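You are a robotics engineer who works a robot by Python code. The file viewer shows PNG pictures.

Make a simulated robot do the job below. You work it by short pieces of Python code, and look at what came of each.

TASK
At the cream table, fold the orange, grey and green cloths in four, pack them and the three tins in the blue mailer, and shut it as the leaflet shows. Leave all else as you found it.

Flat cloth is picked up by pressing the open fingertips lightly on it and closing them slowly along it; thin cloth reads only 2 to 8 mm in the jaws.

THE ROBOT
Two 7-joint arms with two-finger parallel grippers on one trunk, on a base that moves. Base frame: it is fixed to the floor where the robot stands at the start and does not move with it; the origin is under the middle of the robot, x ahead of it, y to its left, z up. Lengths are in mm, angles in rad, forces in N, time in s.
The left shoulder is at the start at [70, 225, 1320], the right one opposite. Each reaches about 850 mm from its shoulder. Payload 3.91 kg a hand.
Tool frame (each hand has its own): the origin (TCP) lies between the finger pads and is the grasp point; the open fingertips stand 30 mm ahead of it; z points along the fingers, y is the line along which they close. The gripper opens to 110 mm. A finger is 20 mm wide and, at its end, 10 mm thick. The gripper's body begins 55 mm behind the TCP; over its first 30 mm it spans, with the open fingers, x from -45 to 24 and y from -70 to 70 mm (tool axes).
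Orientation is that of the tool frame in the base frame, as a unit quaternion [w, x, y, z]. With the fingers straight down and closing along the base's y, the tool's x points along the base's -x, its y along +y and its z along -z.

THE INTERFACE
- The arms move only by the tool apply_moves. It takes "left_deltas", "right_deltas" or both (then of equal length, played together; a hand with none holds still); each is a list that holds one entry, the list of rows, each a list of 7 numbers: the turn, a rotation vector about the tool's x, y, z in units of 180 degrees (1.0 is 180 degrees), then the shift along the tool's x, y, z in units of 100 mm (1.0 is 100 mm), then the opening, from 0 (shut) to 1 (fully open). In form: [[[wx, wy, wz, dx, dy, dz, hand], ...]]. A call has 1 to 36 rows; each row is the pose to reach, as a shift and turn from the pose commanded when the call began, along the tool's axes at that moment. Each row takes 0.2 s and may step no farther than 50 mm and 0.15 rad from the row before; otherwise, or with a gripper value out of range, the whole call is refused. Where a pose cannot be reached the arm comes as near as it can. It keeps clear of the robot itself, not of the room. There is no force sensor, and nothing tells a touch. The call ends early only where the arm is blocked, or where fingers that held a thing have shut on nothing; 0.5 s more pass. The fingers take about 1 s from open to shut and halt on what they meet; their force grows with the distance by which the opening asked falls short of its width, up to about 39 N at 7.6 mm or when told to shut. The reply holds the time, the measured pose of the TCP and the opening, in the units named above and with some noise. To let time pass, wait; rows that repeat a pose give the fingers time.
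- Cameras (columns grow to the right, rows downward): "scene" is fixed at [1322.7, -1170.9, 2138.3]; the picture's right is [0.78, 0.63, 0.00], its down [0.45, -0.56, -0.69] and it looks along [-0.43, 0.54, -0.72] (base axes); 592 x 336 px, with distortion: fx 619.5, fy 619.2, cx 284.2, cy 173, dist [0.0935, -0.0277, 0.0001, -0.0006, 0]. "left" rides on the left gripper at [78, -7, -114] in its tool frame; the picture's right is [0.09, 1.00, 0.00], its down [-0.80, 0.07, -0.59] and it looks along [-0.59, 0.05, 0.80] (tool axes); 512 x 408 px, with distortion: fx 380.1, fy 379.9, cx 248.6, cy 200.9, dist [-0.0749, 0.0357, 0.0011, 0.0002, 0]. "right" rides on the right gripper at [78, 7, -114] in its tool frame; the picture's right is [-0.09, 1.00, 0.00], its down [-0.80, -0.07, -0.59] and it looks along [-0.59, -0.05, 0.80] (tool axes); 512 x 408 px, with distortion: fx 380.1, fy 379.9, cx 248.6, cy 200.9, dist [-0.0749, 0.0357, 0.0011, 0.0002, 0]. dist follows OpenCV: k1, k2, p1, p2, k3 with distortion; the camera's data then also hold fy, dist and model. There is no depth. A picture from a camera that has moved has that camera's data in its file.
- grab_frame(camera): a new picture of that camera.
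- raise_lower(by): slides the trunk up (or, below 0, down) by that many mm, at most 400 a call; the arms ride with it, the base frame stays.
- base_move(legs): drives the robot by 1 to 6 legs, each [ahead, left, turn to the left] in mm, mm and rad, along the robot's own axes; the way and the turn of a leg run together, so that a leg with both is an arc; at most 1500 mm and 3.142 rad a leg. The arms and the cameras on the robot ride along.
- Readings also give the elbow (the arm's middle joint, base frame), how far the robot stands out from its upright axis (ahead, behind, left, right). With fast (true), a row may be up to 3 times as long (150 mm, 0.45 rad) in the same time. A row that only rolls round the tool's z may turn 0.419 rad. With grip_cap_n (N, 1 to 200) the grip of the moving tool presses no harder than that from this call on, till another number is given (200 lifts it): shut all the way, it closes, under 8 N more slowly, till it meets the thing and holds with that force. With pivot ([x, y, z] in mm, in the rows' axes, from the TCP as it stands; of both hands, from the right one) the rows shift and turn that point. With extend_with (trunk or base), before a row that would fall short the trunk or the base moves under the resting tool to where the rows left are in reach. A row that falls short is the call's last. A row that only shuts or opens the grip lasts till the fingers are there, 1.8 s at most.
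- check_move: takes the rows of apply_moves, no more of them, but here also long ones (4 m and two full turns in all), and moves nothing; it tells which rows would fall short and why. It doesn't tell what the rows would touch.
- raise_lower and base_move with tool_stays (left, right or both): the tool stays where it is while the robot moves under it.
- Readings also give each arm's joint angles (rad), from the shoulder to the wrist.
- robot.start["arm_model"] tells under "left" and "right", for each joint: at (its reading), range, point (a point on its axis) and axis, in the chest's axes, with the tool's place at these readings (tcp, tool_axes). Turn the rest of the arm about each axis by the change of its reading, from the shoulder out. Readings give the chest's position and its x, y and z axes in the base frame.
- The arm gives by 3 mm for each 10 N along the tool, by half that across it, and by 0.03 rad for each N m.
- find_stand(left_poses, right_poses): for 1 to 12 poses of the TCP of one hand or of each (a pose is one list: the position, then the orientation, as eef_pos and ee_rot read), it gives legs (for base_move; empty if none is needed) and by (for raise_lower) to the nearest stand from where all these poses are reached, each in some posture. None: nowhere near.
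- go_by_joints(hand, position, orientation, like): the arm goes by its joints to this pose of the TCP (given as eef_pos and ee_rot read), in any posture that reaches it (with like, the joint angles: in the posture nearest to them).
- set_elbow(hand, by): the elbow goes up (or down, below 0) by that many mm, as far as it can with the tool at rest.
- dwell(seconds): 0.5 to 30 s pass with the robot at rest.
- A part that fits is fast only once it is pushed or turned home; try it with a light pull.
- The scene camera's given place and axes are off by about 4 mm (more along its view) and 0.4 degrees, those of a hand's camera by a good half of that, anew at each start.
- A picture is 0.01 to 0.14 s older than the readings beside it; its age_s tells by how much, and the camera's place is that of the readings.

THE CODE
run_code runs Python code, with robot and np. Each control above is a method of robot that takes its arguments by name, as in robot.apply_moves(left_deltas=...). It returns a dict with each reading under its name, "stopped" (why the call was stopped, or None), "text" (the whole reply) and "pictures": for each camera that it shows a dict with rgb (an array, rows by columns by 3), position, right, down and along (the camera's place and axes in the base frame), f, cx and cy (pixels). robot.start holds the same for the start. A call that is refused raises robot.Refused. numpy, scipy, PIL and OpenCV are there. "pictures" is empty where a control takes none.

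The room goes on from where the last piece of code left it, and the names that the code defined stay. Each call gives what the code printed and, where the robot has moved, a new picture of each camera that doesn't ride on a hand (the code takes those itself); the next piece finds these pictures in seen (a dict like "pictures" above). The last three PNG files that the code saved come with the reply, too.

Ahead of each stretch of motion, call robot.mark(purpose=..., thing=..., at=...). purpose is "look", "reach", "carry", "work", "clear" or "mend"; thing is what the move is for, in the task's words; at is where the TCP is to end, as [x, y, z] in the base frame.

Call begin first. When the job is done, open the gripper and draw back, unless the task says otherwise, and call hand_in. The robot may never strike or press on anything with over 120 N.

Request:
begin()

```text
The code runs in /workdir/runs/start0.
time_s: 0.0
left_eef_pos: [636.7, -4.9, 1041.1]
left_ee_rot: [0.0, 0.0, 1.0, -0.001]
left_opening: 110.0
left_joint angles: [0.899, -0.307, -0.23, 0.902, -0.007, -1.833, 0.389]
left_elbow: [305.0, 130.0, 1158.0]
right_eef_pos: [362.8, -497.3, 999.3]
right_ee_rot: [0.0, 0.0, 1.0, -0.001]
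right_opening: 110.0
right_joint angles: [-0.522, 1.473, 0.421, 1.761, -1.484, -0.106, 1.714]
right_elbow: [75.0, -524.0, 1293.0]
trunk travel left (down, up): [-815.0, 125.0]
robot x, y, heading: [-0.4, -4.7, -0.001]
stands out: [680.0, 260.0, 290.0, 590.0]
chest position: [5.1, -3.4, 1319.8]
chest axes: [[1.0, 0.0, -0.0039], [0.0, 1.0, 0.0026], [0.0039, -0.0026, 1.0]]
at 0 s; pictures: scene
```

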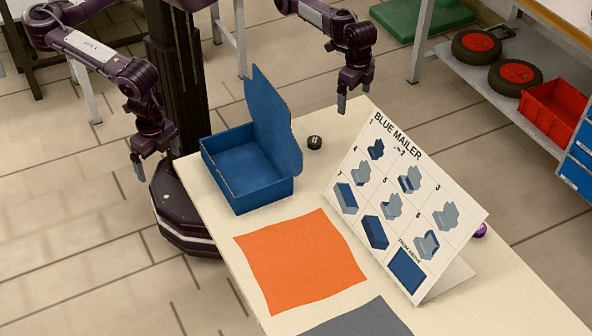

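```python
import numpy as np, cv2
from PIL import Image
print(robot.start.keys())
for k,v in robot.start.items():
    if k!='pictures': print(k, v)
def save(p,name,s=1):
    im=Image.fromarray(p['rgb'])
    if s!=1: im=im.resize((int(im.width*s),int(im.height*s)),Image.LANCZOS)
    im.save(name)
for c in ['scene','left','right']:
    r=robot.grab_frame(camera=c)
    p=r['pictures'][c]
    print({k:v for k,v in p.items() if k!='rgb'})
    save(p,f'{c}.png',3 if c=='scene' else 2)
```

```text
dict_keys(['stopped', 'text', 'time_s', 'left_eef_pos', 'left_ee_rot', 'left_opening', 'left_joint angles', 'left_elbow', 'right_eef_pos', 'right_ee_rot', 'right_opening', 'right_joint angles', 'right_elbow', 'trunk travel left (down, up)', 'robot x, y, heading', 'stands out', 'chest position', 'chest axes', 'pictures', 'arm_model'])
stopped None
text time_s: 0.0
left_eef_pos: [636.7, -4.9, 1041.1]
left_ee_rot: [0.0, 0.0, 1.0, -0.001]
left_opening: 110.0
left_joint angles: [0.899, -0.307, -0.23, 0.902, -0.007, -1.833, 0.389]
left_elbow: [305.0, 130.0, 1158.0]
right_eef_pos: [362.8, -497.3, 999.3]
right_ee_rot: [0.0, 0.0, 1.0, -0.001]
right_opening: 110.0
right_joint angles: [-0.522, 1.473, 0.421, 1.761, -1.484, -0.106, 1.714]
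right_elbow: [75.0, -524.0, 1293.0]
trunk travel left (down, up): [-815.0, 125.0]
robot x, y, heading: [-0.4, -4.7, -0.001]
stands out: [680.0, 260.0, 290.0, 590.0]
chest position: [5.1, -3.4, 1319.8]
chest axes: [[1.0, 0.0, -0.0039], [0.0, 1.0, 0.0026], [0.0039, -0.0026, 1.0]]
time_s 0.0
left_eef_pos [636.7, -4.9, 1041.1]
left_ee_rot [0.0, 0.0, 1.0, -0.001]
left_opening 110.0
left_joint angles [0.899, -0.307, -0.23, 0.902, -0.007, -1.833, 0.389]
left_elbow [305.0, 130.0, 1158.0]
right_eef_pos [362.8, -497.3, 999.3]
right_ee_rot [0.0, 0.0, 1.0, -0.001]
right_opening 110.0
right_joint angles [-0.522, 1.473, 0.421, 1.761, -1.484, -0.106, 1.714]
right_elbow [75.0, -524.0, 1293.0]
trunk travel left (down, up) [-815.0, 125.0]
robot x, y, heading [-0.4, -4.7, -0.001]
stands out [680.0, 260.0, 290.0, 590.0]
chest position [5.1, -3.4, 1319.8]
chest axes [[1.0, 0.0, -0.0039], [0.0, 1.0, 0.0026], [0.0039, -0.0026, 1.0]]
arm_model {'left': {'at': [0.89832, -0.30665, -0.23108, 0.90303, -0.0075, -1.83277, 0.38903], 'range': [[-1.15192, 2.96706], [-0.40143, 2.56563], [-2.56563, 2.56563], [0.03491, 2.51327], [-1.46608, 1.46608], [-2.00713, 2.00713], [-3.00197, 3.00197]], 'point': [[64.9, 158.4, 0.0], [64.9, 228.4, -0.1], [132.2, 201.1, -53.2], [300.3, 133.0, -161.0], [560.1, 29.0, -103.8], [627.0, 1.6, -83.6], [627.4, 1.3, -138.6]], 'axis': [[0.0, -1.0, 0.0026], [0.6199, 0.002, 0.7847], [-0.7481, 0.3035, 0.5901], [-0.3726, -0.928, 0.0049], [-0.2474, 0.1044, 0.9633], [-0.3793, -0.9253, 0.0029], [-0.0081, 0.0064, 0.9999]], 'slides': [False, False, False, False, False, False, False], 'tcp': [628.5, 0.4, -273.6], 'tool_axes': [[-1.0, 0.0, -0.0081], [0.0, 1.0, -0.0064], [0.0081, -0.0064, -0.9999]]}, 'right': {'at': [-0.52116, 1.47358, 0.4208, 1.76104, -1.48301, -0.10681, 1.71304], 'range':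 [[-1.15192, 2.96706], [-0.40143, 2.56563], [-2.56563, 2.56563], [0.03491, 2.51327], [-1.46608, 1.46608], [-2.00713, 2.00713], [-3.00197, 3.00197]], 'point': [[64.8, -151.6, 0.8], [64.8, -221.6, 1.0], [60.5, -311.2, -6.3], [70.3, -521.1, -25.5], [354.0, -498.3, -50.4], [353.5, -490.8, -125.1], [353.9, -491.2, -180.1]], 'axis': [[0.0, -1.0, 0.0026], [-0.8692, 0.0013, 0.4944], [-0.048, -0.9955, -0.0818], [0.0942, -0.0861, 0.9918], [0.1409, -0.9851, -0.0989], [0.99, 0.141, 0.0067], [0.0077, -0.0067, -0.9999]], 'slides': [False, False, False, False, False, False, False], 'tcp': [354.9, -492.1, -315.1], 'tool_axes': [[-1.0, 0.0009, -0.0077], [0.0009, 1.0, -0.0067], [0.0077, -0.0067, -0.9999]]}}
{'position': array([ 1322.7, -1170.9,  2138.3]), 'right': array([0.7787, 0.6274, 0.    ]), 'down': array([ 0.454 , -0.5634, -0.6903]), 'along': array([-0.4331,  0.5375, -0.7236]), 'f': 619.5, 'cx': 284.2, 'cy': 173.0, 'fy': 619.2, 'dist': array([ 0.0935, -0.0277,  0.0001, -0.0006,  0.    ]), 'model': 'radial', 'age_s': 0.023}
{'position': array([ 559.2,  -11.9, 1155.1]), 'right': array([-0.0887,  0.996 , -0.003 ]), 'down': array([0.8001, 0.073 , 0.5954]), 'along': array([ 0.5933,  0.0505, -0.8034]), 'f': 380.1, 'cx': 248.6, 'cy': 200.9, 'fy': 379.9, 'dist': array([-0.0749,  0.0357,  0.0011,  0.0002,  0.    ]), 'model': 'radial', 'age_s': 0.024}
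{'position': array([ 284.7, -490.8, 1113.2]), 'right': array([ 0.0881,  0.9961, -0.003 ]), 'down': array([ 0.8004, -0.069 ,  0.5955]), 'along': array([ 0.593 , -0.0548, -0.8034]), 'f': 380.1, 'cx': 248.6, 'cy': 200.9, 'fy': 379.9, 'dist': array([-0.0749,  0.0357,  0.0011,  0.0002,  0.    ]), 'model': 'radial', 'age_s': 0.015}
at 0 s; pictures: scene.png, left.png, right.png
```

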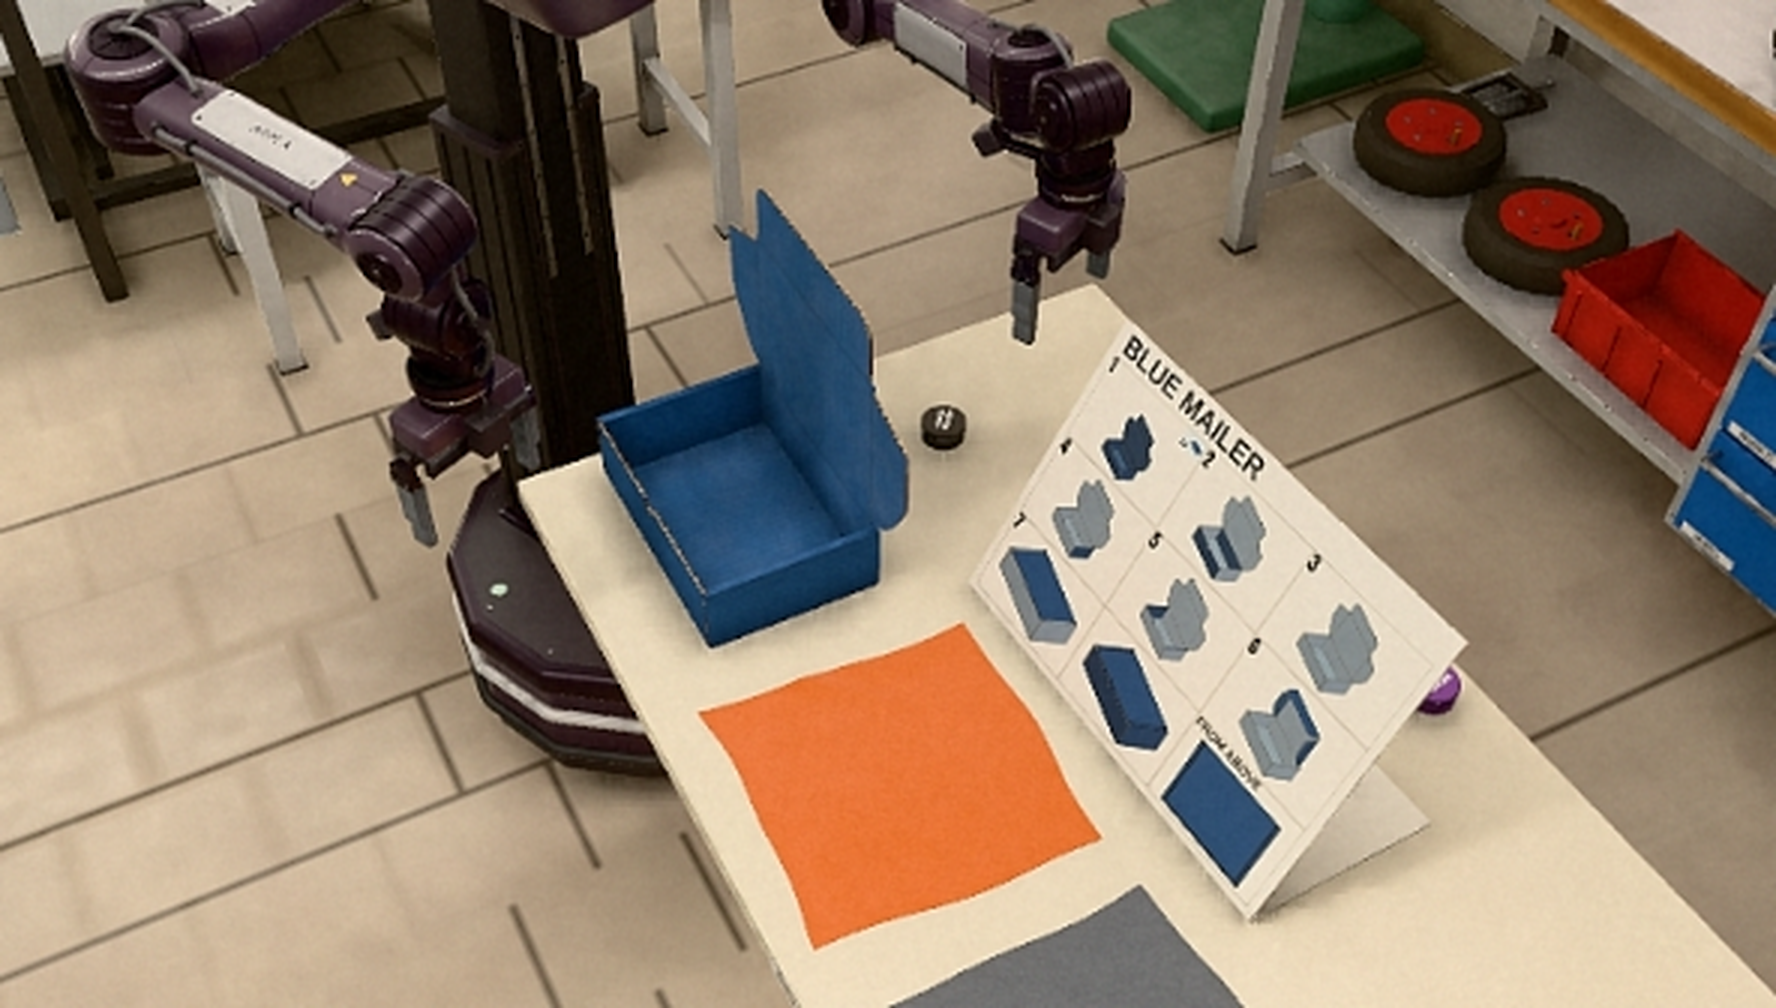

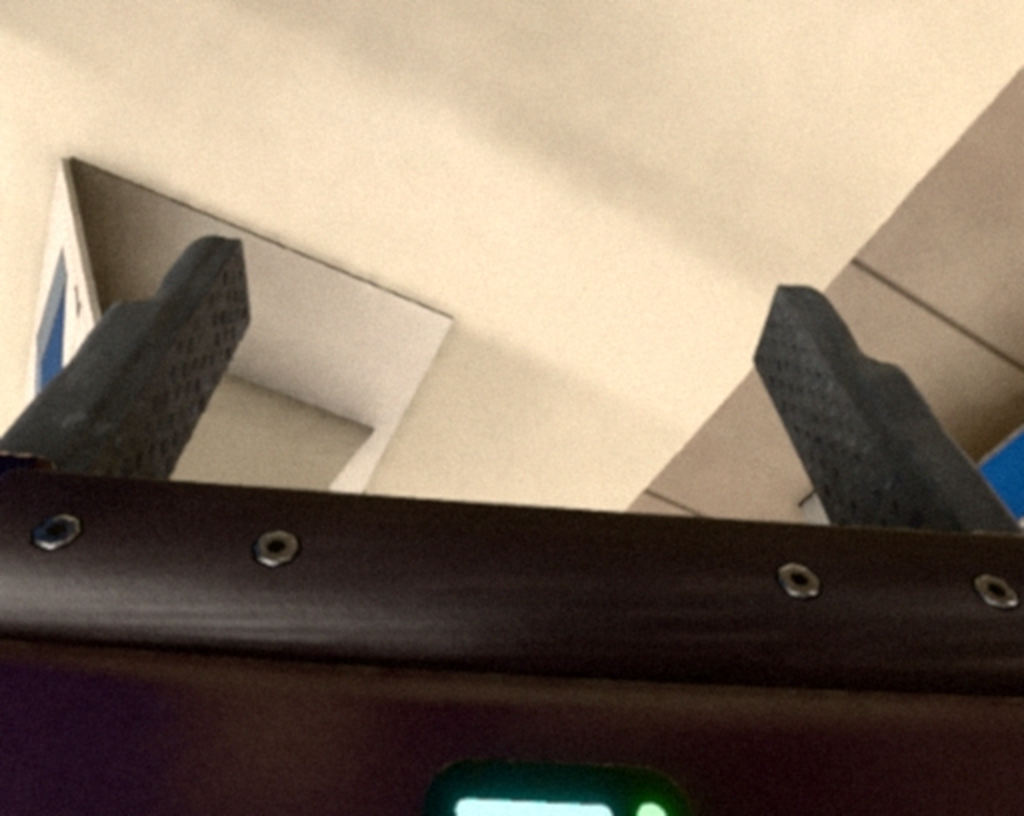

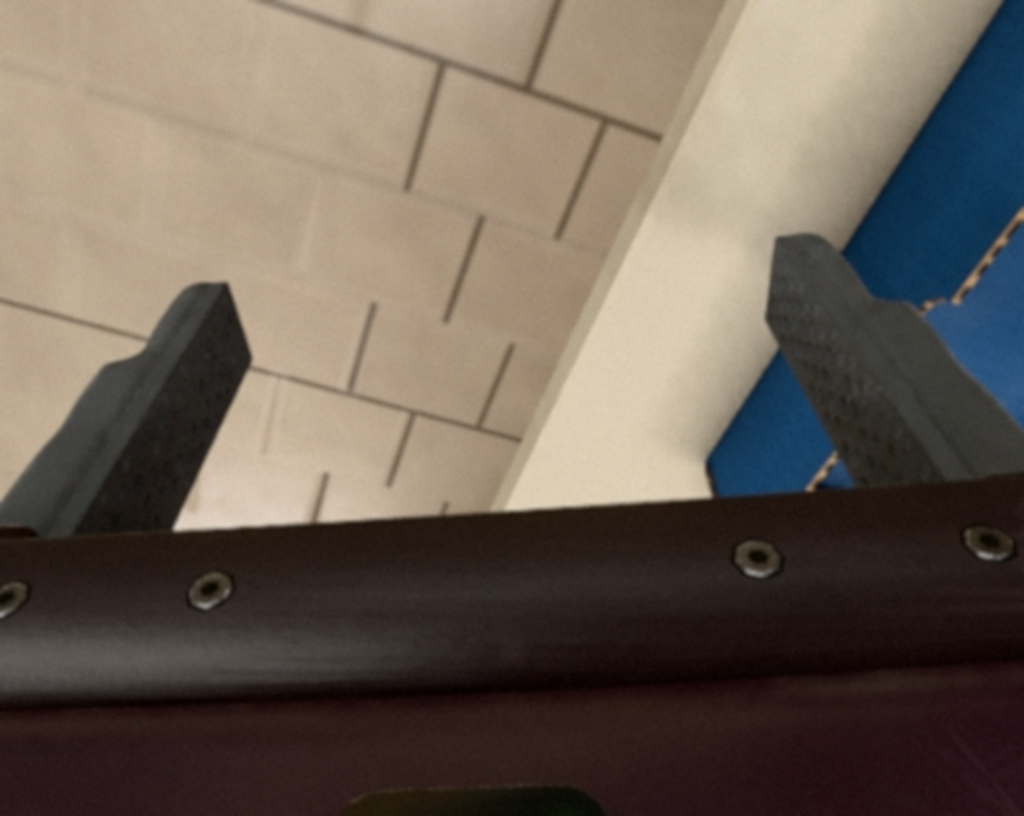

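```python
from scipy.spatial.transform import Rotation as Rot
def K_of(p): return np.array([[p['f'],0,p['cx']],[0,p.get('fy',p['f']),p['cy']],[0,0,1.]])
def Rc(p):
    M=np.array([p['right'],p['down'],p['along']],float); U,S,Vt=np.linalg.svd(M); return U@Vt
def ray(p,uv):
    uv=np.array(uv,float).reshape(-1,1,2)
    n=cv2.undistortPointsIter(uv,K_of(p),np.array(p['dist'],float),None,None,(cv2.TERM_CRITERIA_COUNT|cv2.TERM_CRITERIA_EPS,50,1e-9)).reshape(-1,2)
    d=np.c_[n,np.ones(len(n))]@Rc(p)
    return d/np.linalg.norm(d,axis=1,keepdims=True)
def onz(p,uv,z):
    d=ray(p,uv); o=np.array(p['position'],float)
    P=o+d*((z-o[2])/d[:,2:3])
    return P[0] if np.ndim(uv)==1 else P
def proj(p,P):
    P=np.array(P,float); one=P.ndim==1
    X=(P.reshape(-1,3)-p['position'])@Rc(p).T
    uv,_=cv2.projectPoints(X,np.zeros(3),np.zeros(3),K_of(p),np.array(p['dist'],float))
    uv=uv.reshape(-1,2)
    return uv[0] if one else uv
def tri(obs):
    A=np.zeros((3,3));b=np.zeros(3)
    for p,uv in obs:
        d=ray(p,uv)[0];M=np.eye(3)-np.outer(d,d);A+=M;b+=M@p['position']
    X=np.linalg.solve(A,b)
    res=[np.linalg.norm(np.cross(X-p['position'],ray(p,uv)[0])) for p,uv in obs]
    return X,np.round(res,1)
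def grab(c,n=1):
    ps=[robot.grab_frame(camera=c)['pictures'][c] for i in range(n)]
    p=dict(ps[-1])
    if n>1: p['rgb']=np.mean([q['rgb'].astype(float) for q in ps],0).round().astype(np.uint8)
    return p
def crop(p,box,s,name,grid=0,gamma=1):
    x0,y0,x1,y1=box
    a=p['rgb'][y0:y1,x0:x1]
    if gamma!=1: a=(255*(a/255.)**gamma).astype(np.uint8)
    a=cv2.resize(a,None,fx=s,fy=s,interpolation=cv2.INTER_CUBIC)
    if grid:
        for x in range((x0//grid+1)*grid,x1,grid):
            X=int((x-x0+.5)*s); cv2.line(a,(X,0),(X,8),(255,255,0),1); cv2.putText(a,str(x),(X-12,20),0,0.4,(255,255,0),1)
        for y in range((y0//grid+1)*grid,y1,grid):
            Y=int((y-y0+.5)*s); cv2.line(a,(0,Y),(8,Y),(255,255,0),1); cv2.putText(a,str(y),(10,Y+4),0,0.4,(255,255,0),1)
    Image.fromarray(a).save(name)
S0=grab('scene',10); L0=grab('left',4); R0=grab('right',4)
crop(S0,(315,100,500,315),6,'a.png',grid=20)
crop(S0,(165,50,335,230),6,'b.png',grid=20,gamma=0.7)
```

```text
at 0 s; pictures: a.png, b.png
```

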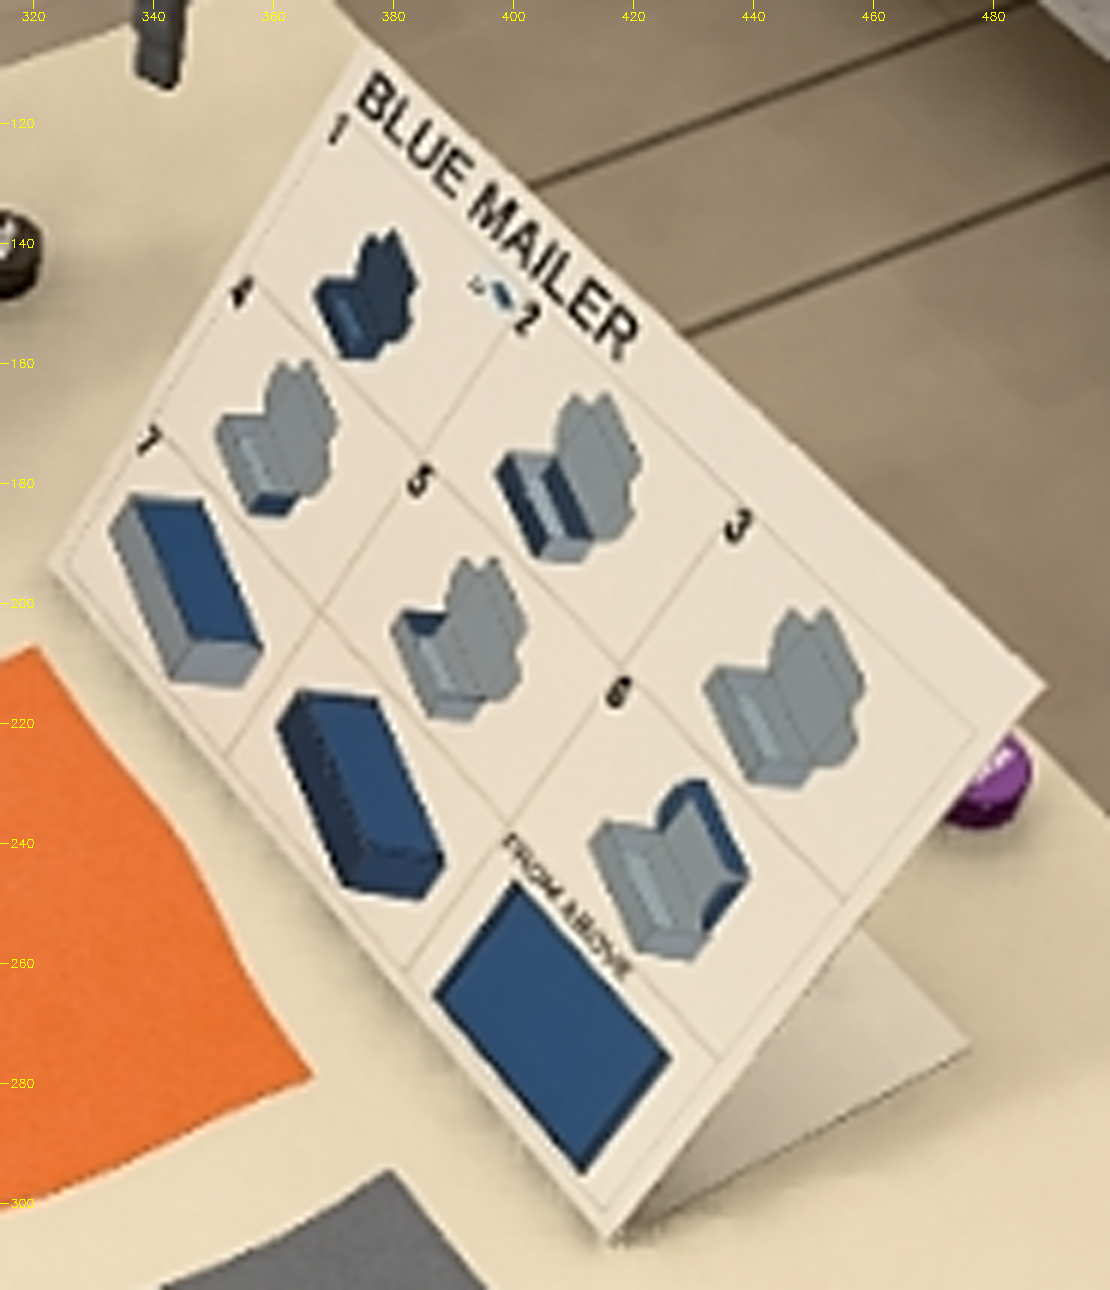

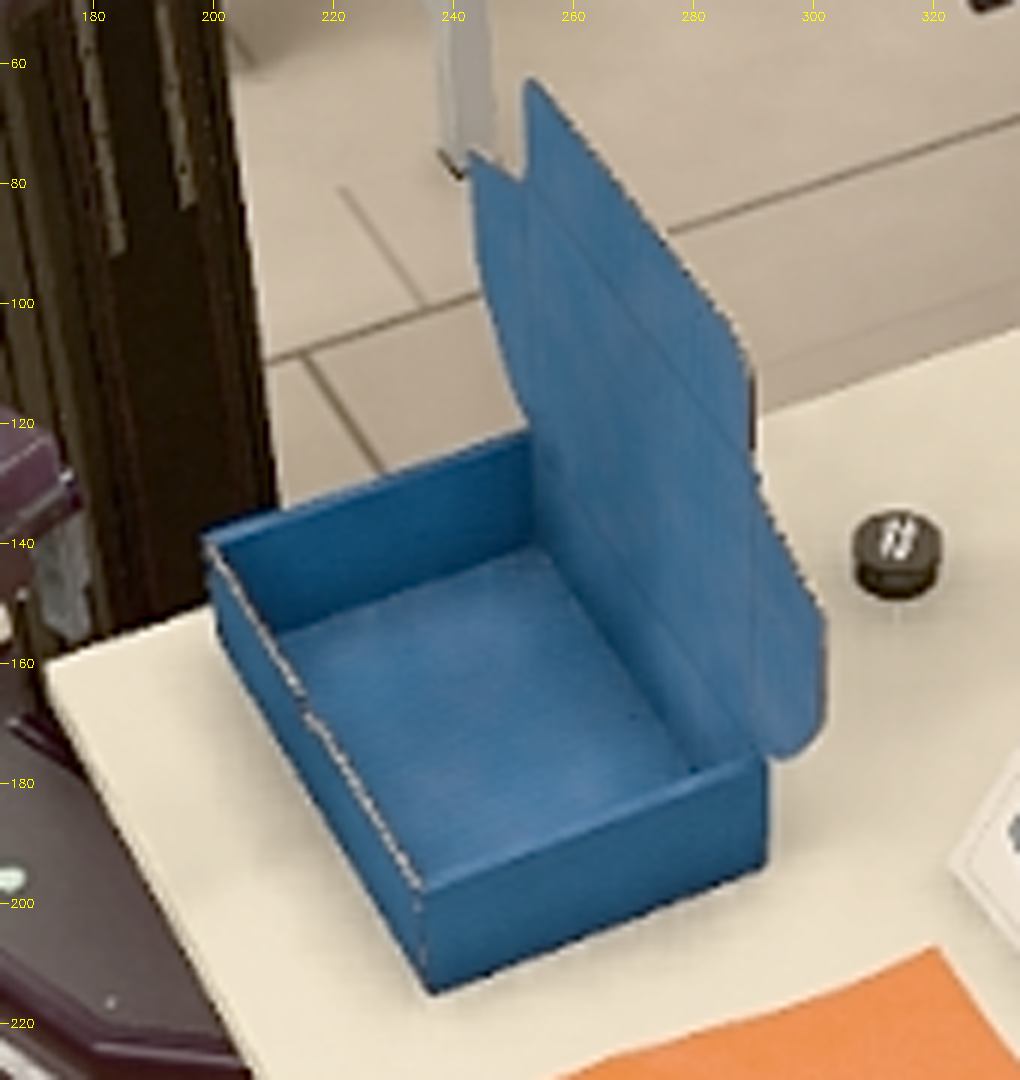

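```python
def c2p(box,s,xy): return (np.array(xy,float)+.5)/s-.5+np.array(box[:2])
b=(315,100,500,315)
src=np.float32([c2p(b,6,q) for q in [(365,40),(1048,686),(608,1243),(47,568)]])
W,H=1400,1100
M=cv2.getPerspectiveTransform(src,np.float32([[0,0],[W,0],[W,H],[0,H]]))
Image.fromarray(cv2.warpPerspective(S0['rgb'],M,(W,H),flags=cv2.INTER_LANCZOS4)).save('a.png')
print(tri([(S0,c2p(b,6,(970,1047))),(L0,(453/2-.25,318/2-.25))]))
print(tri([(S0,c2p(b,6,(612,1240))),(L0,(70/2-.25,158/2-.25))]))
b2=(165,50,335,230)
print(tri([(S0,c2p(b2,6,(432,995))),(R0,(706/2,462/2))]))
```

```text
(array([1031.39965951,   26.24954558,  475.1656866 ]), array([81.8, 81.8]))
(array([ 899.59344601, -266.26729107,  597.66609349]), array([137.8, 137.8]))
(array([ 539.66140427, -408.69492285,  831.10109842]), array([2., 2.]))
at 0 s; pictures: a.png
```

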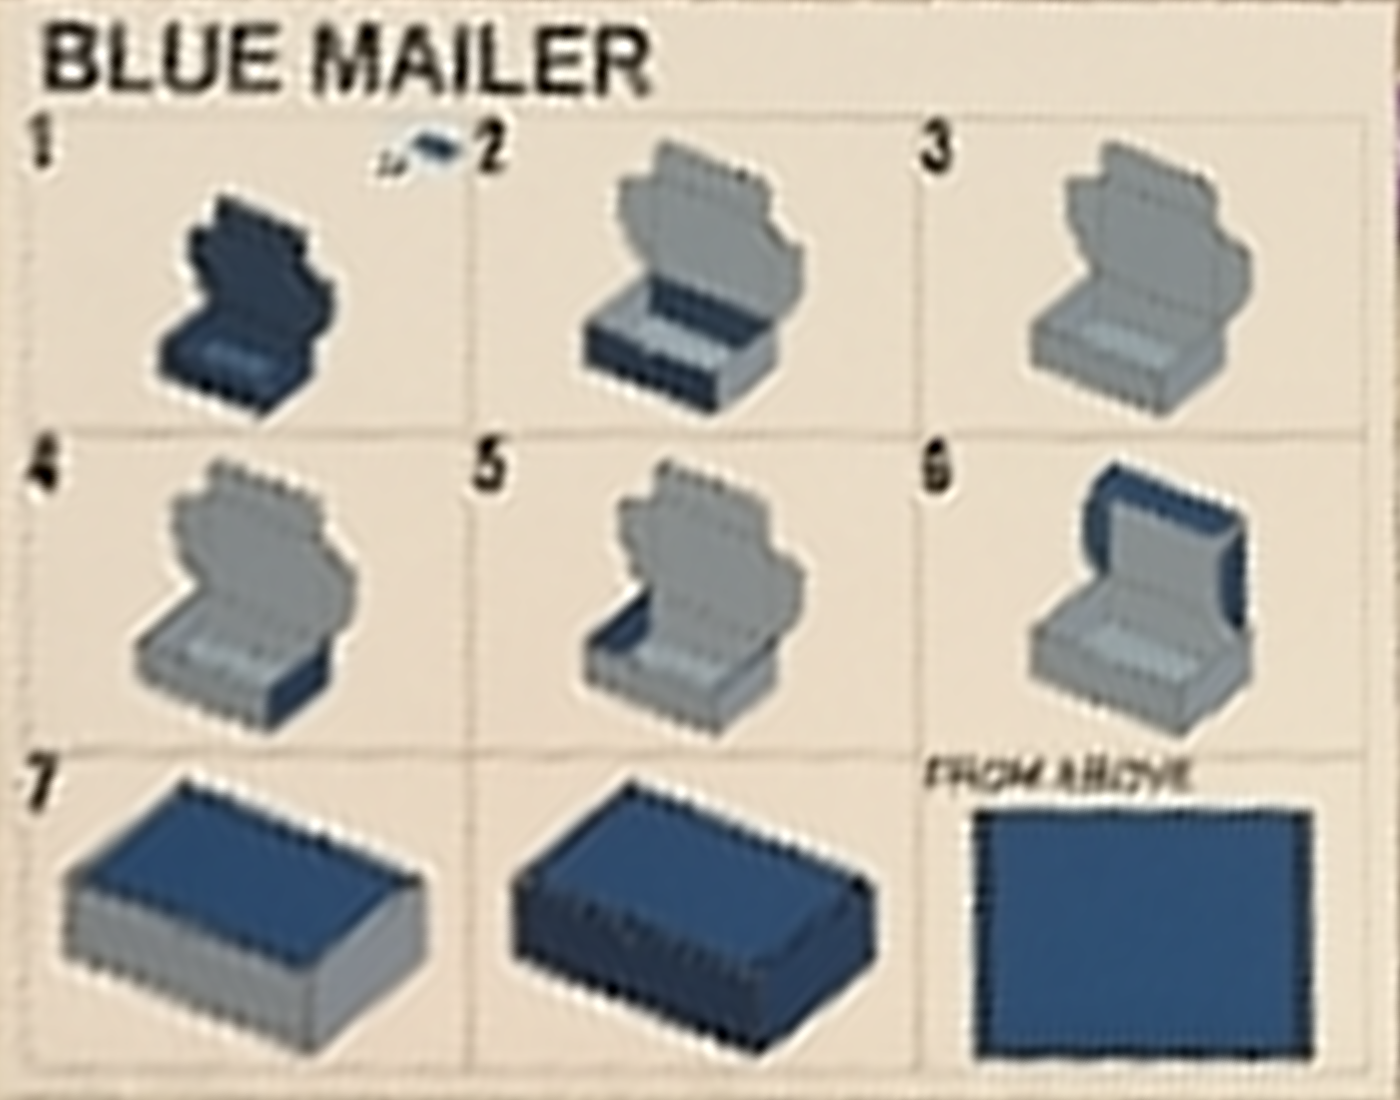

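```python
np.set_printoptions(precision=1,suppress=True,linewidth=160)
print(tri([(S0,c2p(b,6,(47,568))),(L0,(70/2-.25,158/2-.25))]))
ZT=830
pts3={'tab_nl':(519,483),'tab_nr':(1096,285),'tab_l_far':(800,1005),'tab_r_far':(1775,1000),'box_fr':(711,646),'box_br':(880,582),'box_fl':(604,468),
'or1':(699,712),'or2':(963,623),'or3':(1102,837),'or4':(815,949),'gr1':(1141,885),'tin1':(943,435),'tin2':(1440,700),'lf1':(969,583),'lf2':(1250,920),'lf3':(1430,824)}
for k,v in pts3.items(): print(k,onz(S0,(np.array(v)+.5)/3-.5,ZT))
print(onz(L0,(453/2,318/2),ZT))
def ortho(p,z,x0,x1,y0,y1,res,name=None,grid=100):
    xs=np.arange(x0,x1,res); ys=np.arange(y1,y0,-res)
    X,Y=np.meshgrid(xs,ys); P=np.c_[X.ravel(),Y.ravel(),np.full(X.size,z)]
    Xc=(P-p['position'])@Rc(p).T
    uv=proj(p,P); bad=(Xc[:,2]<1)|(np.hypot(Xc[:,0],Xc[:,1])>1.1*Xc[:,2]); uv[bad]=-100
    a=cv2.remap(p['rgb'],uv[:,0].reshape(X.shape).astype(np.float32),uv[:,1].reshape(X.shape).astype(np.float32),cv2.INTER_CUBIC)
    if grid:
        for x in range(int(np.ceil(x0/grid))*grid,int(x1),grid):
            c=int((x-x0)/res); a[::3,c]=(0,255,255); cv2.putText(a,str(x),(c+2,12),0,0.4,(255,0,0),1)
        for y in range(int(np.ceil(y0/grid))*grid,int(y1),grid):
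            r=min(int((y1-y)/res),a.shape[0]-1); a[r,::3]=(0,255,255); cv2.putText(a,str(y),(2,r-2),0,0.4,(255,0,0),1)
    if name: Image.fromarray(a).save(name)
    return a
ortho(S0,ZT,100,1600,-900,400,1.25,'a.png');
```

```text
(array([ 679.3, -193.4,  829.9]), array([4.3, 4.3]))
tab_nl [ 250.4 -367.1  830. ]
tab_nr [523.  247.8 830. ]
tab_l_far [ 833.4 -629.7  830. ]
tab_r_far [1407.5 -151.9  830. ]
box_fr [ 538.  -404.5  830. ]
box_br [ 609.7 -246.3  830. ]
box_fl [ 300.7 -299.4  830. ]
or1 [ 580.5 -467.6  830. ]
or2 [ 700.8 -238.   830. ]
or3 [ 930.2 -353.6  830. ]
or4 [ 811.3 -585.   830. ]
gr1 [ 980.4 -372.4  830. ]
tin1 [535.4 -48.9 830. ]
tin2 [1080.8  -45.2  830. ]
lf1 [ 675.8 -194.7  830. ]
lf2 [1065.4 -344.9  830. ]
lf3 [1133.9 -170.3  830. ]
[750.  -17.7 830. ]
at 0 s; pictures: a.png
```

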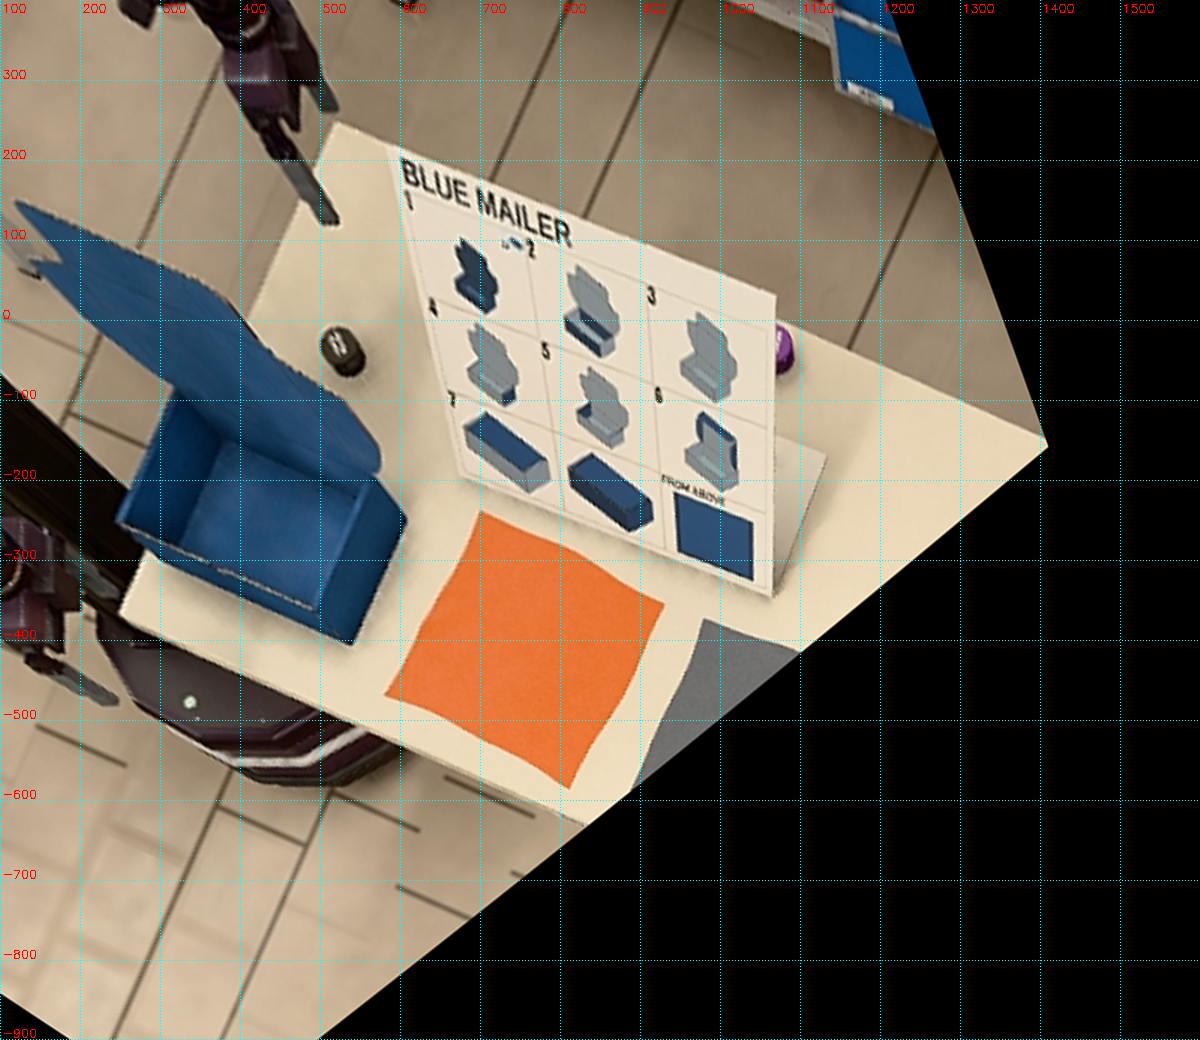

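```python
TH=np.arctan2(-629.7+367.1,833.4-250.4); print(np.degrees(TH), np.degrees(np.arctan2(-151.9-247.8,1407.5-523)))
T0=np.array([250.4,-367.1,0]); RT=Rot.from_euler('z',TH).as_matrix()
def t2b(P): return np.array(P,float)@RT.T+T0
def b2t(P): return (np.array(P,float)-T0)@RT
def camT(p):
    q=dict(p); q['position']=b2t(p['position'])
    for k in ['right','down','along']: q[k]=np.array(p[k])@RT
    return q
ST=camT(S0)
a=ortho(ST,0,-1500,1800,-1200,2200,3,'a.png',grid=200)
for k,v in pts3.items(): print(k,onz(ST,(np.array(v)+.5)/3-.5,ZT))
print(b2t([0,0,0]))
```

```text
-24.2481739504845 -24.317912085425007
tab_nl [ -0.  -0. 830.]
tab_nr [ -4.  672.6 830. ]
tab_l_far [639.4  -0.  830. ]
tab_r_far [966.7 671.4 830. ]
box_fr [277.6  84.  830. ]
box_br [278.  257.7 830. ]
box_fl [ 18.1  82.4 830. ]
or1 [342.2  44.  830. ]
or2 [357.7 302.7 830. ]
or3 [614.3 291.5 830. ]
or4 [600.9  31.7 830. ]
gr1 [667.8 295.  830. ]
tin1 [129.2 407.2 830. ]
tin2 [624.9 634.6 830. ]
lf1 [317.  331.9 830. ]
lf2 [734. 355. 830.]
lf3 [724.8 542.3 830. ]
[-379.1  231.9    0. ]
at 0 s; pictures: a.png
```

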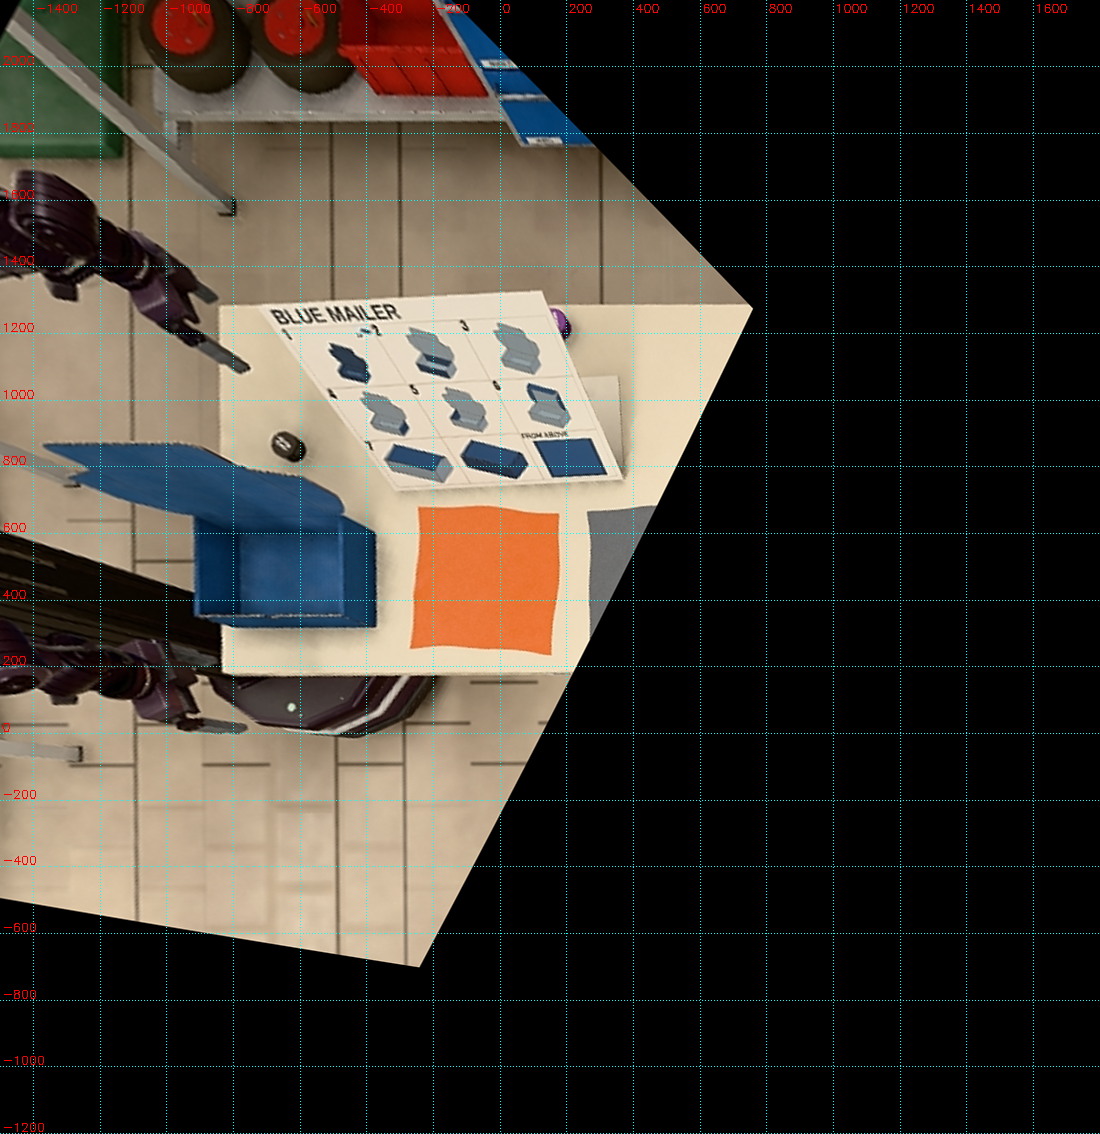

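```python
from scipy.spatial.transform import Slerp
from scipy.interpolate import PchipInterpolator, CubicSpline
ST8={'r':robot.start}
def q2R(q): return Rot.from_quat([q[1],q[2],q[3],q[0]]).as_matrix()
def R2q(R):
    q=Rot.from_matrix(R).as_quat(); return [float(q[3]),float(q[0]),float(q[1]),float(q[2])]
def meas(h,r=None):
    r=r or ST8['r']; return b2t(r[h+'_eef_pos']), RT.T@q2R(r[h+'_ee_rot']), r[h+'_opening']
CMD={}
def sync(h,keep_open=True):
    p,R,o=meas(h); CMD[h]=[p,R,CMD[h][2] if (h in CMD and keep_open) else o]
for h in ['left','right']: sync(h)
def basepose():
    x,y,a=ST8['r']['robot x, y, heading']; p=b2t([x,y,0]); return np.array([p[0],p[1],a-TH])
def Rz(d): return Rot.from_euler('z',d,degrees=True).as_matrix()
def Rx(d): return Rot.from_euler('x',d,degrees=True).as_matrix()
def Ry(d): return Rot.from_euler('y',d,degrees=True).as_matrix()
def Rdown(yaw): return Rz(yaw)@np.diag([-1.,1,-1])   # yaw: where the camera looks, table frame
def rob2t(P):
    b=basepose(); return Rz(np.degrees(b[2]))@np.array(P,float)+[b[0],b[1],0]
def mark(purpose,thing,at): robot.mark(purpose=purpose,thing=thing,at=[round(float(x),1) for x in t2b(at)])
def rows_of(h,poses):
    p0,R0_,_=CMD[h]
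    return [[float(x) for x in np.r_[Rot.from_matrix(R0_.T@R).as_rotvec()/np.pi,R0_.T@(np.array(p)-p0)/100,np.clip(o/110,0,1)]] for p,R,o in poses]
def dense(start,wps,blend=25):
    # polyline through waypoints with rounded corners; returns dense samples
    W=[start]
    for w in wps:
        w=list(w)+[None]*(3-len(w))
        W.append([np.array(w[0],float) if w[0] is not None else W[-1][0], w[1] if w[1] is not None else W[-1][1], w[2] if w[2] is not None else W[-1][2]])
    L=[max(np.linalg.norm(b[0]-a[0]),Rot.from_matrix(a[1].T@b[1]).magnitude()*330,1e-3) for a,b in zip(W,W[1:])]
    s=np.r_[0,np.cumsum(L)]
    n=400; t=np.linspace(0,s[-1],n)
    P=np.array([np.interp(t,s,[w[0][i] for w in W]) for i in range(3)]).T
    O=np.interp(t,s,[w[2] for w in W])
    Q=Slerp(s,Rot.from_matrix([w[1] for w in W]))(np.clip(t,0,s[-1])).as_quat()
    for i in range(1,n):
        if Q[i]@Q[i-1]<0: Q[i]*=-1
    k=int(min(blend/(s[-1]/n),n//3))
    if k>0 and len(W)>2:
        def sm(A):
            B=np.r_[2*A[0]-A[k:0:-1],A,2*A[-1]-A[-2:-k-2:-1]]
            ker=np.ones(2*k+1)/(2*k+1)
            return np.array([np.convolve(B[:,i],ker,'valid') for i in range(B.shape[1])]).T
        P=sm(P);Q=sm(Q);Q/=np.linalg.norm(Q,axis=1,keepdims=True)
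    return P,Rot.from_quat(Q),O
def plan(h,wps,v=42,blend=25,n=None,start=None,ease=(2,3)):
    P,Q,O=dense(start or CMD[h],wps,blend)
    d=np.maximum(np.linalg.norm(np.diff(P,axis=0),axis=1)/v,(Q[:-1].inv()*Q[1:]).magnitude()/min(0.138,v/280))+1e-9
    s=np.r_[0,np.cumsum(d)]
    def prof(n):
        w=np.array([min(1,(i+1)/(ease[0]+.5),(n-i)/(ease[1]+.5)) for i in range(n)]); return w
    if n is None:
        n=1
        while prof(n).sum()<s[-1]: n+=1
    w=prof(n); u=np.cumsum(w)/w.sum()*s[-1]
    idx=np.interp(u,s,np.arange(len(s)))
    Rs=Slerp(np.arange(len(s)),Q)(np.clip(idx,0,len(s)-1)).as_matrix()
    return [(np.array([np.interp(i,np.arange(len(s)),P[:,k]) for k in range(3)]),R,float(np.interp(i,np.arange(len(s)),O))) for i,R in zip(idx,Rs)]
def plan2(wl,wr,**k):
    n=max(len(plan('left',wl,**k)),len(plan('right',wr,**k)))
    return plan('left',wl,n=n,**k),plan('right',wr,n=n,**k)
def status(hs=('left','right')):
    r=ST8['r']
    for h in hs:
        p,R,o=meas(h)
        print(h,'pos',p,'err',p-CMD[h][0],'rot err',np.round(np.degrees(Rot.from_matrix(R@CMD[h][1].T).as_rotvec()),1),'open',o,'elbow',b2t(r[h+'_elbow']),'q',r[h+'_joint angles'])
    b=basepose(); print('t',r['time_s'],'base',b[:2],round(np.degrees(b[2]),2),'chest z',r['chest position'][2],'stopped',r['stopped'])
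def run(left=None,right=None,quiet=False,**kw):
    n=max(len(left or []),len(right or []))
    D={h:list(P)+[P[-1]]*(n-len(P)) for h,P in (('left',left),('right',right)) if P}
    for i in range(0,n,36):
        a={h+'_deltas':[rows_of(h,P[i:i+36])] for h,P in D.items()}
        r=robot.apply_moves(**a,**kw); ST8['r']=r
        for h,P in D.items(): CMD[h]=list(P[i:i+36][-1])
        if r['stopped']:
            print('STOPPED',r['text']); 
            for h in D: sync(h)
            break
    if not quiet: status(tuple(D))
    return r
def check(left=None,right=None):
    a={}
    for h,P in (('left',left),('right',right)):
        if P:
            if len(P)>36: P=[P[int(i)] for i in np.linspace(0,len(P)-1,36)]
            a[h+'_deltas']=[rows_of(h,P)]
    r=robot.check_move(**a); print(r['text'])
def cam(c,n=3): return camT(grab(c,n))
def show(p,name,s=2,flip=False,gamma=1,grid=50):
    h,w=p['rgb'].shape[:2]; crop(p,(0,0,w,h),s,name,grid=grid,gamma=gamma)
yaw0=np.degrees(basepose()[2])
pl,pr=plan2([(rob2t([600,20,1140]),),(rob2t([380,150,1230]),Rdown(yaw0))],[(rob2t([363,-480,1190]),),(rob2t([380,-150,1230]),Rdown(yaw0))],blend=60)
print(len(pl)); check(pl,pr)
ortho(camT(R0),0,-600,2000,-1400,600,3,'a.png',grid=200);
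# lid and leaflet heights from the scene picture
def onplane(p,uv,P0,n):
    d=ray(p,uv)[0]; o=p['position']; return o+d*((np.array(P0)-o)@n)/(d@n)
for k,q in {'lid top l':(530,80),'lid l flap':(472,152),'lid r flap':(825,620),'lid r flap low':(780,760),'hinge r':(765,752),'hinge l':(528,430)}.items(): print(k,onplane(ST,c2p(b2,6,q),[0,257,0],np.array([0,1.,0])))
print(onplane(ST,c2p(b,6,(1048,686)),[734,355,0],np.array([417,23.,0])))
```

```text
15
left hand would fall short: row 4, 5, 6, 7, 8, 9, 10, 11, 12, 13, 14, 15 (row 4: joint 6 at its end (1 is at the shoulder); short by 30.0 mm and 0.0 rad; another posture of the arm reaches the last pose; with extend_with the robot looks for a place from which the rows are in reach)
right hand would fall short: row 2, 3, 4, 5, 6, 7, 8, 9, 10, 11, 12, 13, 14, 15 (row 2: joint 1, 5 at its end (1 is at the shoulder); short by 31.0 mm and 0.0 rad; another posture of the arm reaches the last pose; with extend_with the robot looks for a place from which the rows are in reach)
lid top l [  36.4  257.  1122.8]
lid l flap [ -38.1  257.  1031.7]
lid r flap [ 324.9  257.  1033. ]
lid r flap low [286.9 257.  910.5]
hinge r [272.2 257.  902. ]
hinge l [ 13.7 257.  894. ]
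[ 725.7  506.2 1085.6]
at 0 s; pictures: scene, a.png
```

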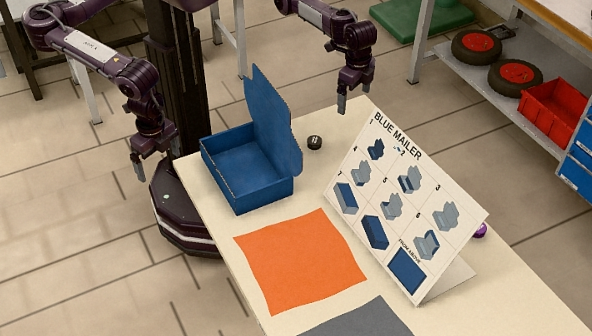

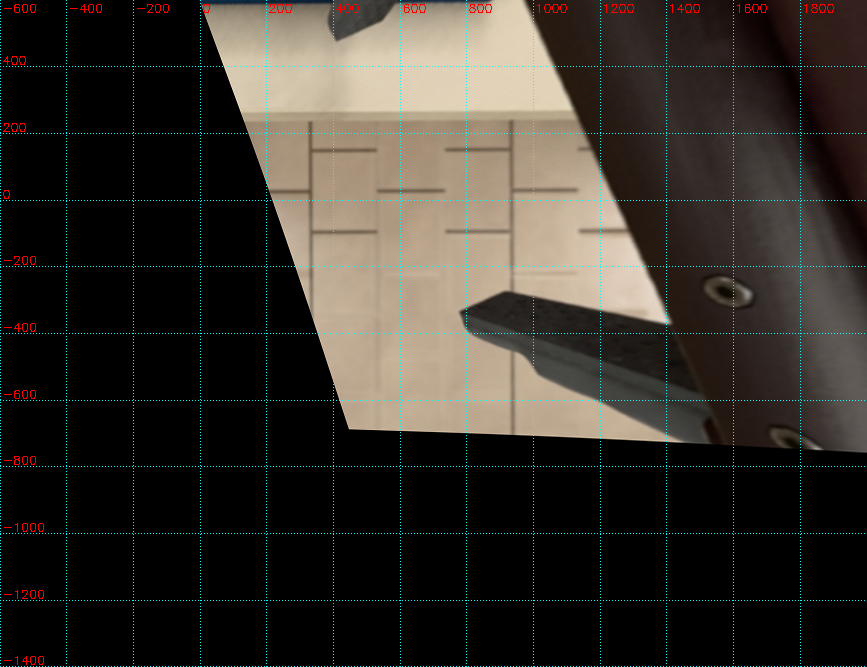

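```python
from scipy.optimize import least_squares, minimize
AM=robot.start['arm_model']
def rodr(a,t):
    Kx=np.array([[0,-a[2],a[1]],[a[2],0,-a[0]],[-a[1],a[0],0]]); return np.eye(3)+np.sin(t)*Kx+(1-np.cos(t))*Kx@Kx
AX={h:[np.array(a)/np.linalg.norm(a) for a in AM[h]['axis']] for h in AM}
def fk(h,q,full=False):
    m=AM[h]; R=np.eye(3); t=np.zeros(3); pts=[]; axs=[]
    for i in range(7):
        p=np.array(m['point'][i]); pts.append(R@p+t); axs.append(R@AX[h][i])
        Ri=rodr(AX[h][i],q[i]-m['at'][i]); t=R@(p-Ri@p)+t; R=R@Ri
    P=R@np.array(m['tcp'])+t; Rt=R@np.array(m['tool_axes']).T
    return (P,Rt,np.array(pts),np.array(axs)) if full else (P,Rt)
LO={h:np.array(AM[h]['range'])[:,0] for h in AM}; HI={h:np.array(AM[h]['range'])[:,1] for h in AM}
def ik(h,P,R,q0,wm=0.02,iters=80,wq=0.0):
    # damped IK in chest frame with null-space push away from limits
    q=np.array(q0,float); lo,hi=LO[h],HI[h]
    for it in range(iters):
        p,Rt,pts,axs=fk(h,q,True)
        e=np.r_[(P-p)/300,Rot.from_matrix(R@Rt.T).as_rotvec()]
        J=np.vstack([np.cross(axs,p-pts).T/300,axs.T])
        Ji=J.T@np.linalg.inv(J@J.T+1e-3*np.eye(6))
        g=(np.exp(-(q-lo)/0.25)-np.exp(-(hi-q)/0.25))*wm*10*(it<iters-10)
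        dq=Ji@e+(np.eye(7)-np.linalg.pinv(J)@J)@g
        n=np.abs(dq).max()
        if n>0.3: dq*=0.3/n
        q=np.clip(q+dq,lo,hi)
        if n<1e-4: break
    p,Rt=fk(h,q)
    return q,np.linalg.norm(p-P)+300*Rot.from_matrix(R@Rt.T).magnitude(),np.minimum(q-lo,hi-q).min()
def sols(h,P,R,n=24,seed=0):
    rng=np.random.default_rng(seed); out=[]
    for i in range(n):
        q,e,m=ik(h,np.array(P,float),R,rng.uniform(LO[h],HI[h])*0.8)
        if e<2 and all(np.abs(q-o[0]).max()>0.35 for o in out): out.append((q,m))
    return sorted(out,key=lambda o:-o[1])
np.set_printoptions(precision=2)
for h in ['left','right']:
    print(h,np.round(fk(h,np.zeros(7),True)[2]),np.round(fk(h,np.zeros(7),True)[3],2),fk(h,np.zeros(7)))
for z in [-90,-300,-460]:
  for x in [380,600]:
    for yaw in [0,-90]:
        print('left',x,z,yaw)
        for q,m in sols('left',[x,120,z],Rdown(yaw),12)[:3]: print('   ',q,round(m,2),np.round(fk('left',q,True)[2][3]))
```

```text
left [[  65.  158.    0.]
 [  65.  228.   -0.]
 [  65.  228.  -90.]
 [  86.  228. -300.]
 [  67.  227. -585.]
 [  68.  227. -660.]
 [  68.  226. -715.]] [[ 0. -1.  0.]
 [ 1. -0.  0.]
 [-0.  0.  1.]
 [ 0. -1.  0.]
 [ 1.  0.  0.]
 [ 0. -1.  0.]
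 [-0.  0.  1.]] (array([  68.28,  226.06, -850.13]), array([[-1., -0.,  0.],
       [ 0.,  1., -0.],
       [-0., -0., -1.]]))
right [[  65. -152.    1.]
 [  65. -222.    1.]
 [  65. -222.  -89.]
 [  86. -222. -299.]
 [  67. -223. -584.]
 [  68. -223. -659.]
 [  68. -224. -714.]] [[ 0. -1.  0.]
 [-1.  0. -0.]
 [ 0. -0. -1.]
 [ 0. -1.  0.]
 [-1. -0. -0.]
 [ 0. -1.  0.]
 [ 0. -0. -1.]] (array([  68.22, -223.88, -849.14]), array([[-1., -0.,  0.],
       [-0.,  1., -0.],
       [-0., -0., -1.]]))
left 380 -90 0
    [-0.65  2.57  1.13  2.08 -1.29  0.71  3.  ] 0.0 [230. 377. 203.]
left 380 -90 -90
    [ 2.57  0.54 -2.1   2.09 -1.2   0.74  1.46] 0.27 [216. 369. 218.]
left 600 -90 0
    [ 2.23 -0.37  2.56  0.94  1.41  0.89 -1.9 ] 0.0 [299. 130. 161.]
left 600 -90 -90
    [ 2.28  0.01 -2.52  1.08 -1.1   1.04  0.96] 0.05 [302. 222. 185.]
left 380 -300 0
left 380 -300 -90
    [ 1.95  0.55 -2.13  2.09 -1.11  0.11  1.48] 0.36 [315. 370.  89.]
left 600 -300 0
    [ 1.75  0.18 -2.13  1.03 -1.2   0.42  2.45] 0.27 [360. 266.  44.]
    [ 0.66 -0.12 -0.17  1.27  0.02 -1.94  0.18] 0.07 [ 264.  189. -222.]
left 600 -300 -90
    [ 1.78  0.17 -2.18  1.05 -1.16  0.46  0.91] 0.3 [359. 263.  50.]
    [ 0.69 -0.07 -0.32  1.24  0.41 -1.95 -1.67] 0.05 [ 271.  202. -217.]
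    [ 0.77 -0.02 -0.5   1.15  0.87 -2.01 -2.01] 0.0 [ 287.  214. -202.]
left 380 -460 0
    [-0.16  0.   -0.24  1.86 -0.27 -1.71  0.51] 0.29 [  38.  223. -300.]
left 380 -460 -90
    [ 1.38  0.54 -2.02  1.77 -1.07 -0.27  1.21] 0.4 [325. 366. -60.]
    [-0.16  0.01 -0.26  1.86 -0.23 -1.71 -1.09] 0.3 [  38.  226. -300.]
    [-0.12  0.11 -0.43  1.85  0.32 -1.71 -1.45] 0.29 [  49.  251. -300.]
left 600 -460 0
    [ 0.68 -0.04 -0.15  0.81 -0.68 -1.47  0.82] 0.36 [ 269.  213. -220.]
    [ 0.61 -0.08 -0.15  0.91 -0.29 -1.52  0.46] 0.32 [ 253.  200. -233.]
    [ 0.77 -0.31  0.02  0.63  1.03 -1.29 -0.81] 0.09 [ 280.  138. -190.]
left 600 -460 -90
    [ 0.72 -0.02 -0.18  0.76 -0.8  -1.43 -0.62] 0.38 [ 278.  218. -212.]
    [ 1.33  0.03 -2.04  0.56 -1.11  0.25  0.65] 0.36 [355. 219. -79.]
    [ 0.61 -0.08 -0.14  0.9  -0.34 -1.52 -1.07] 0.32 [ 254.  201. -232.]
at 0 s; pictures: none, as the robot has not moved
```

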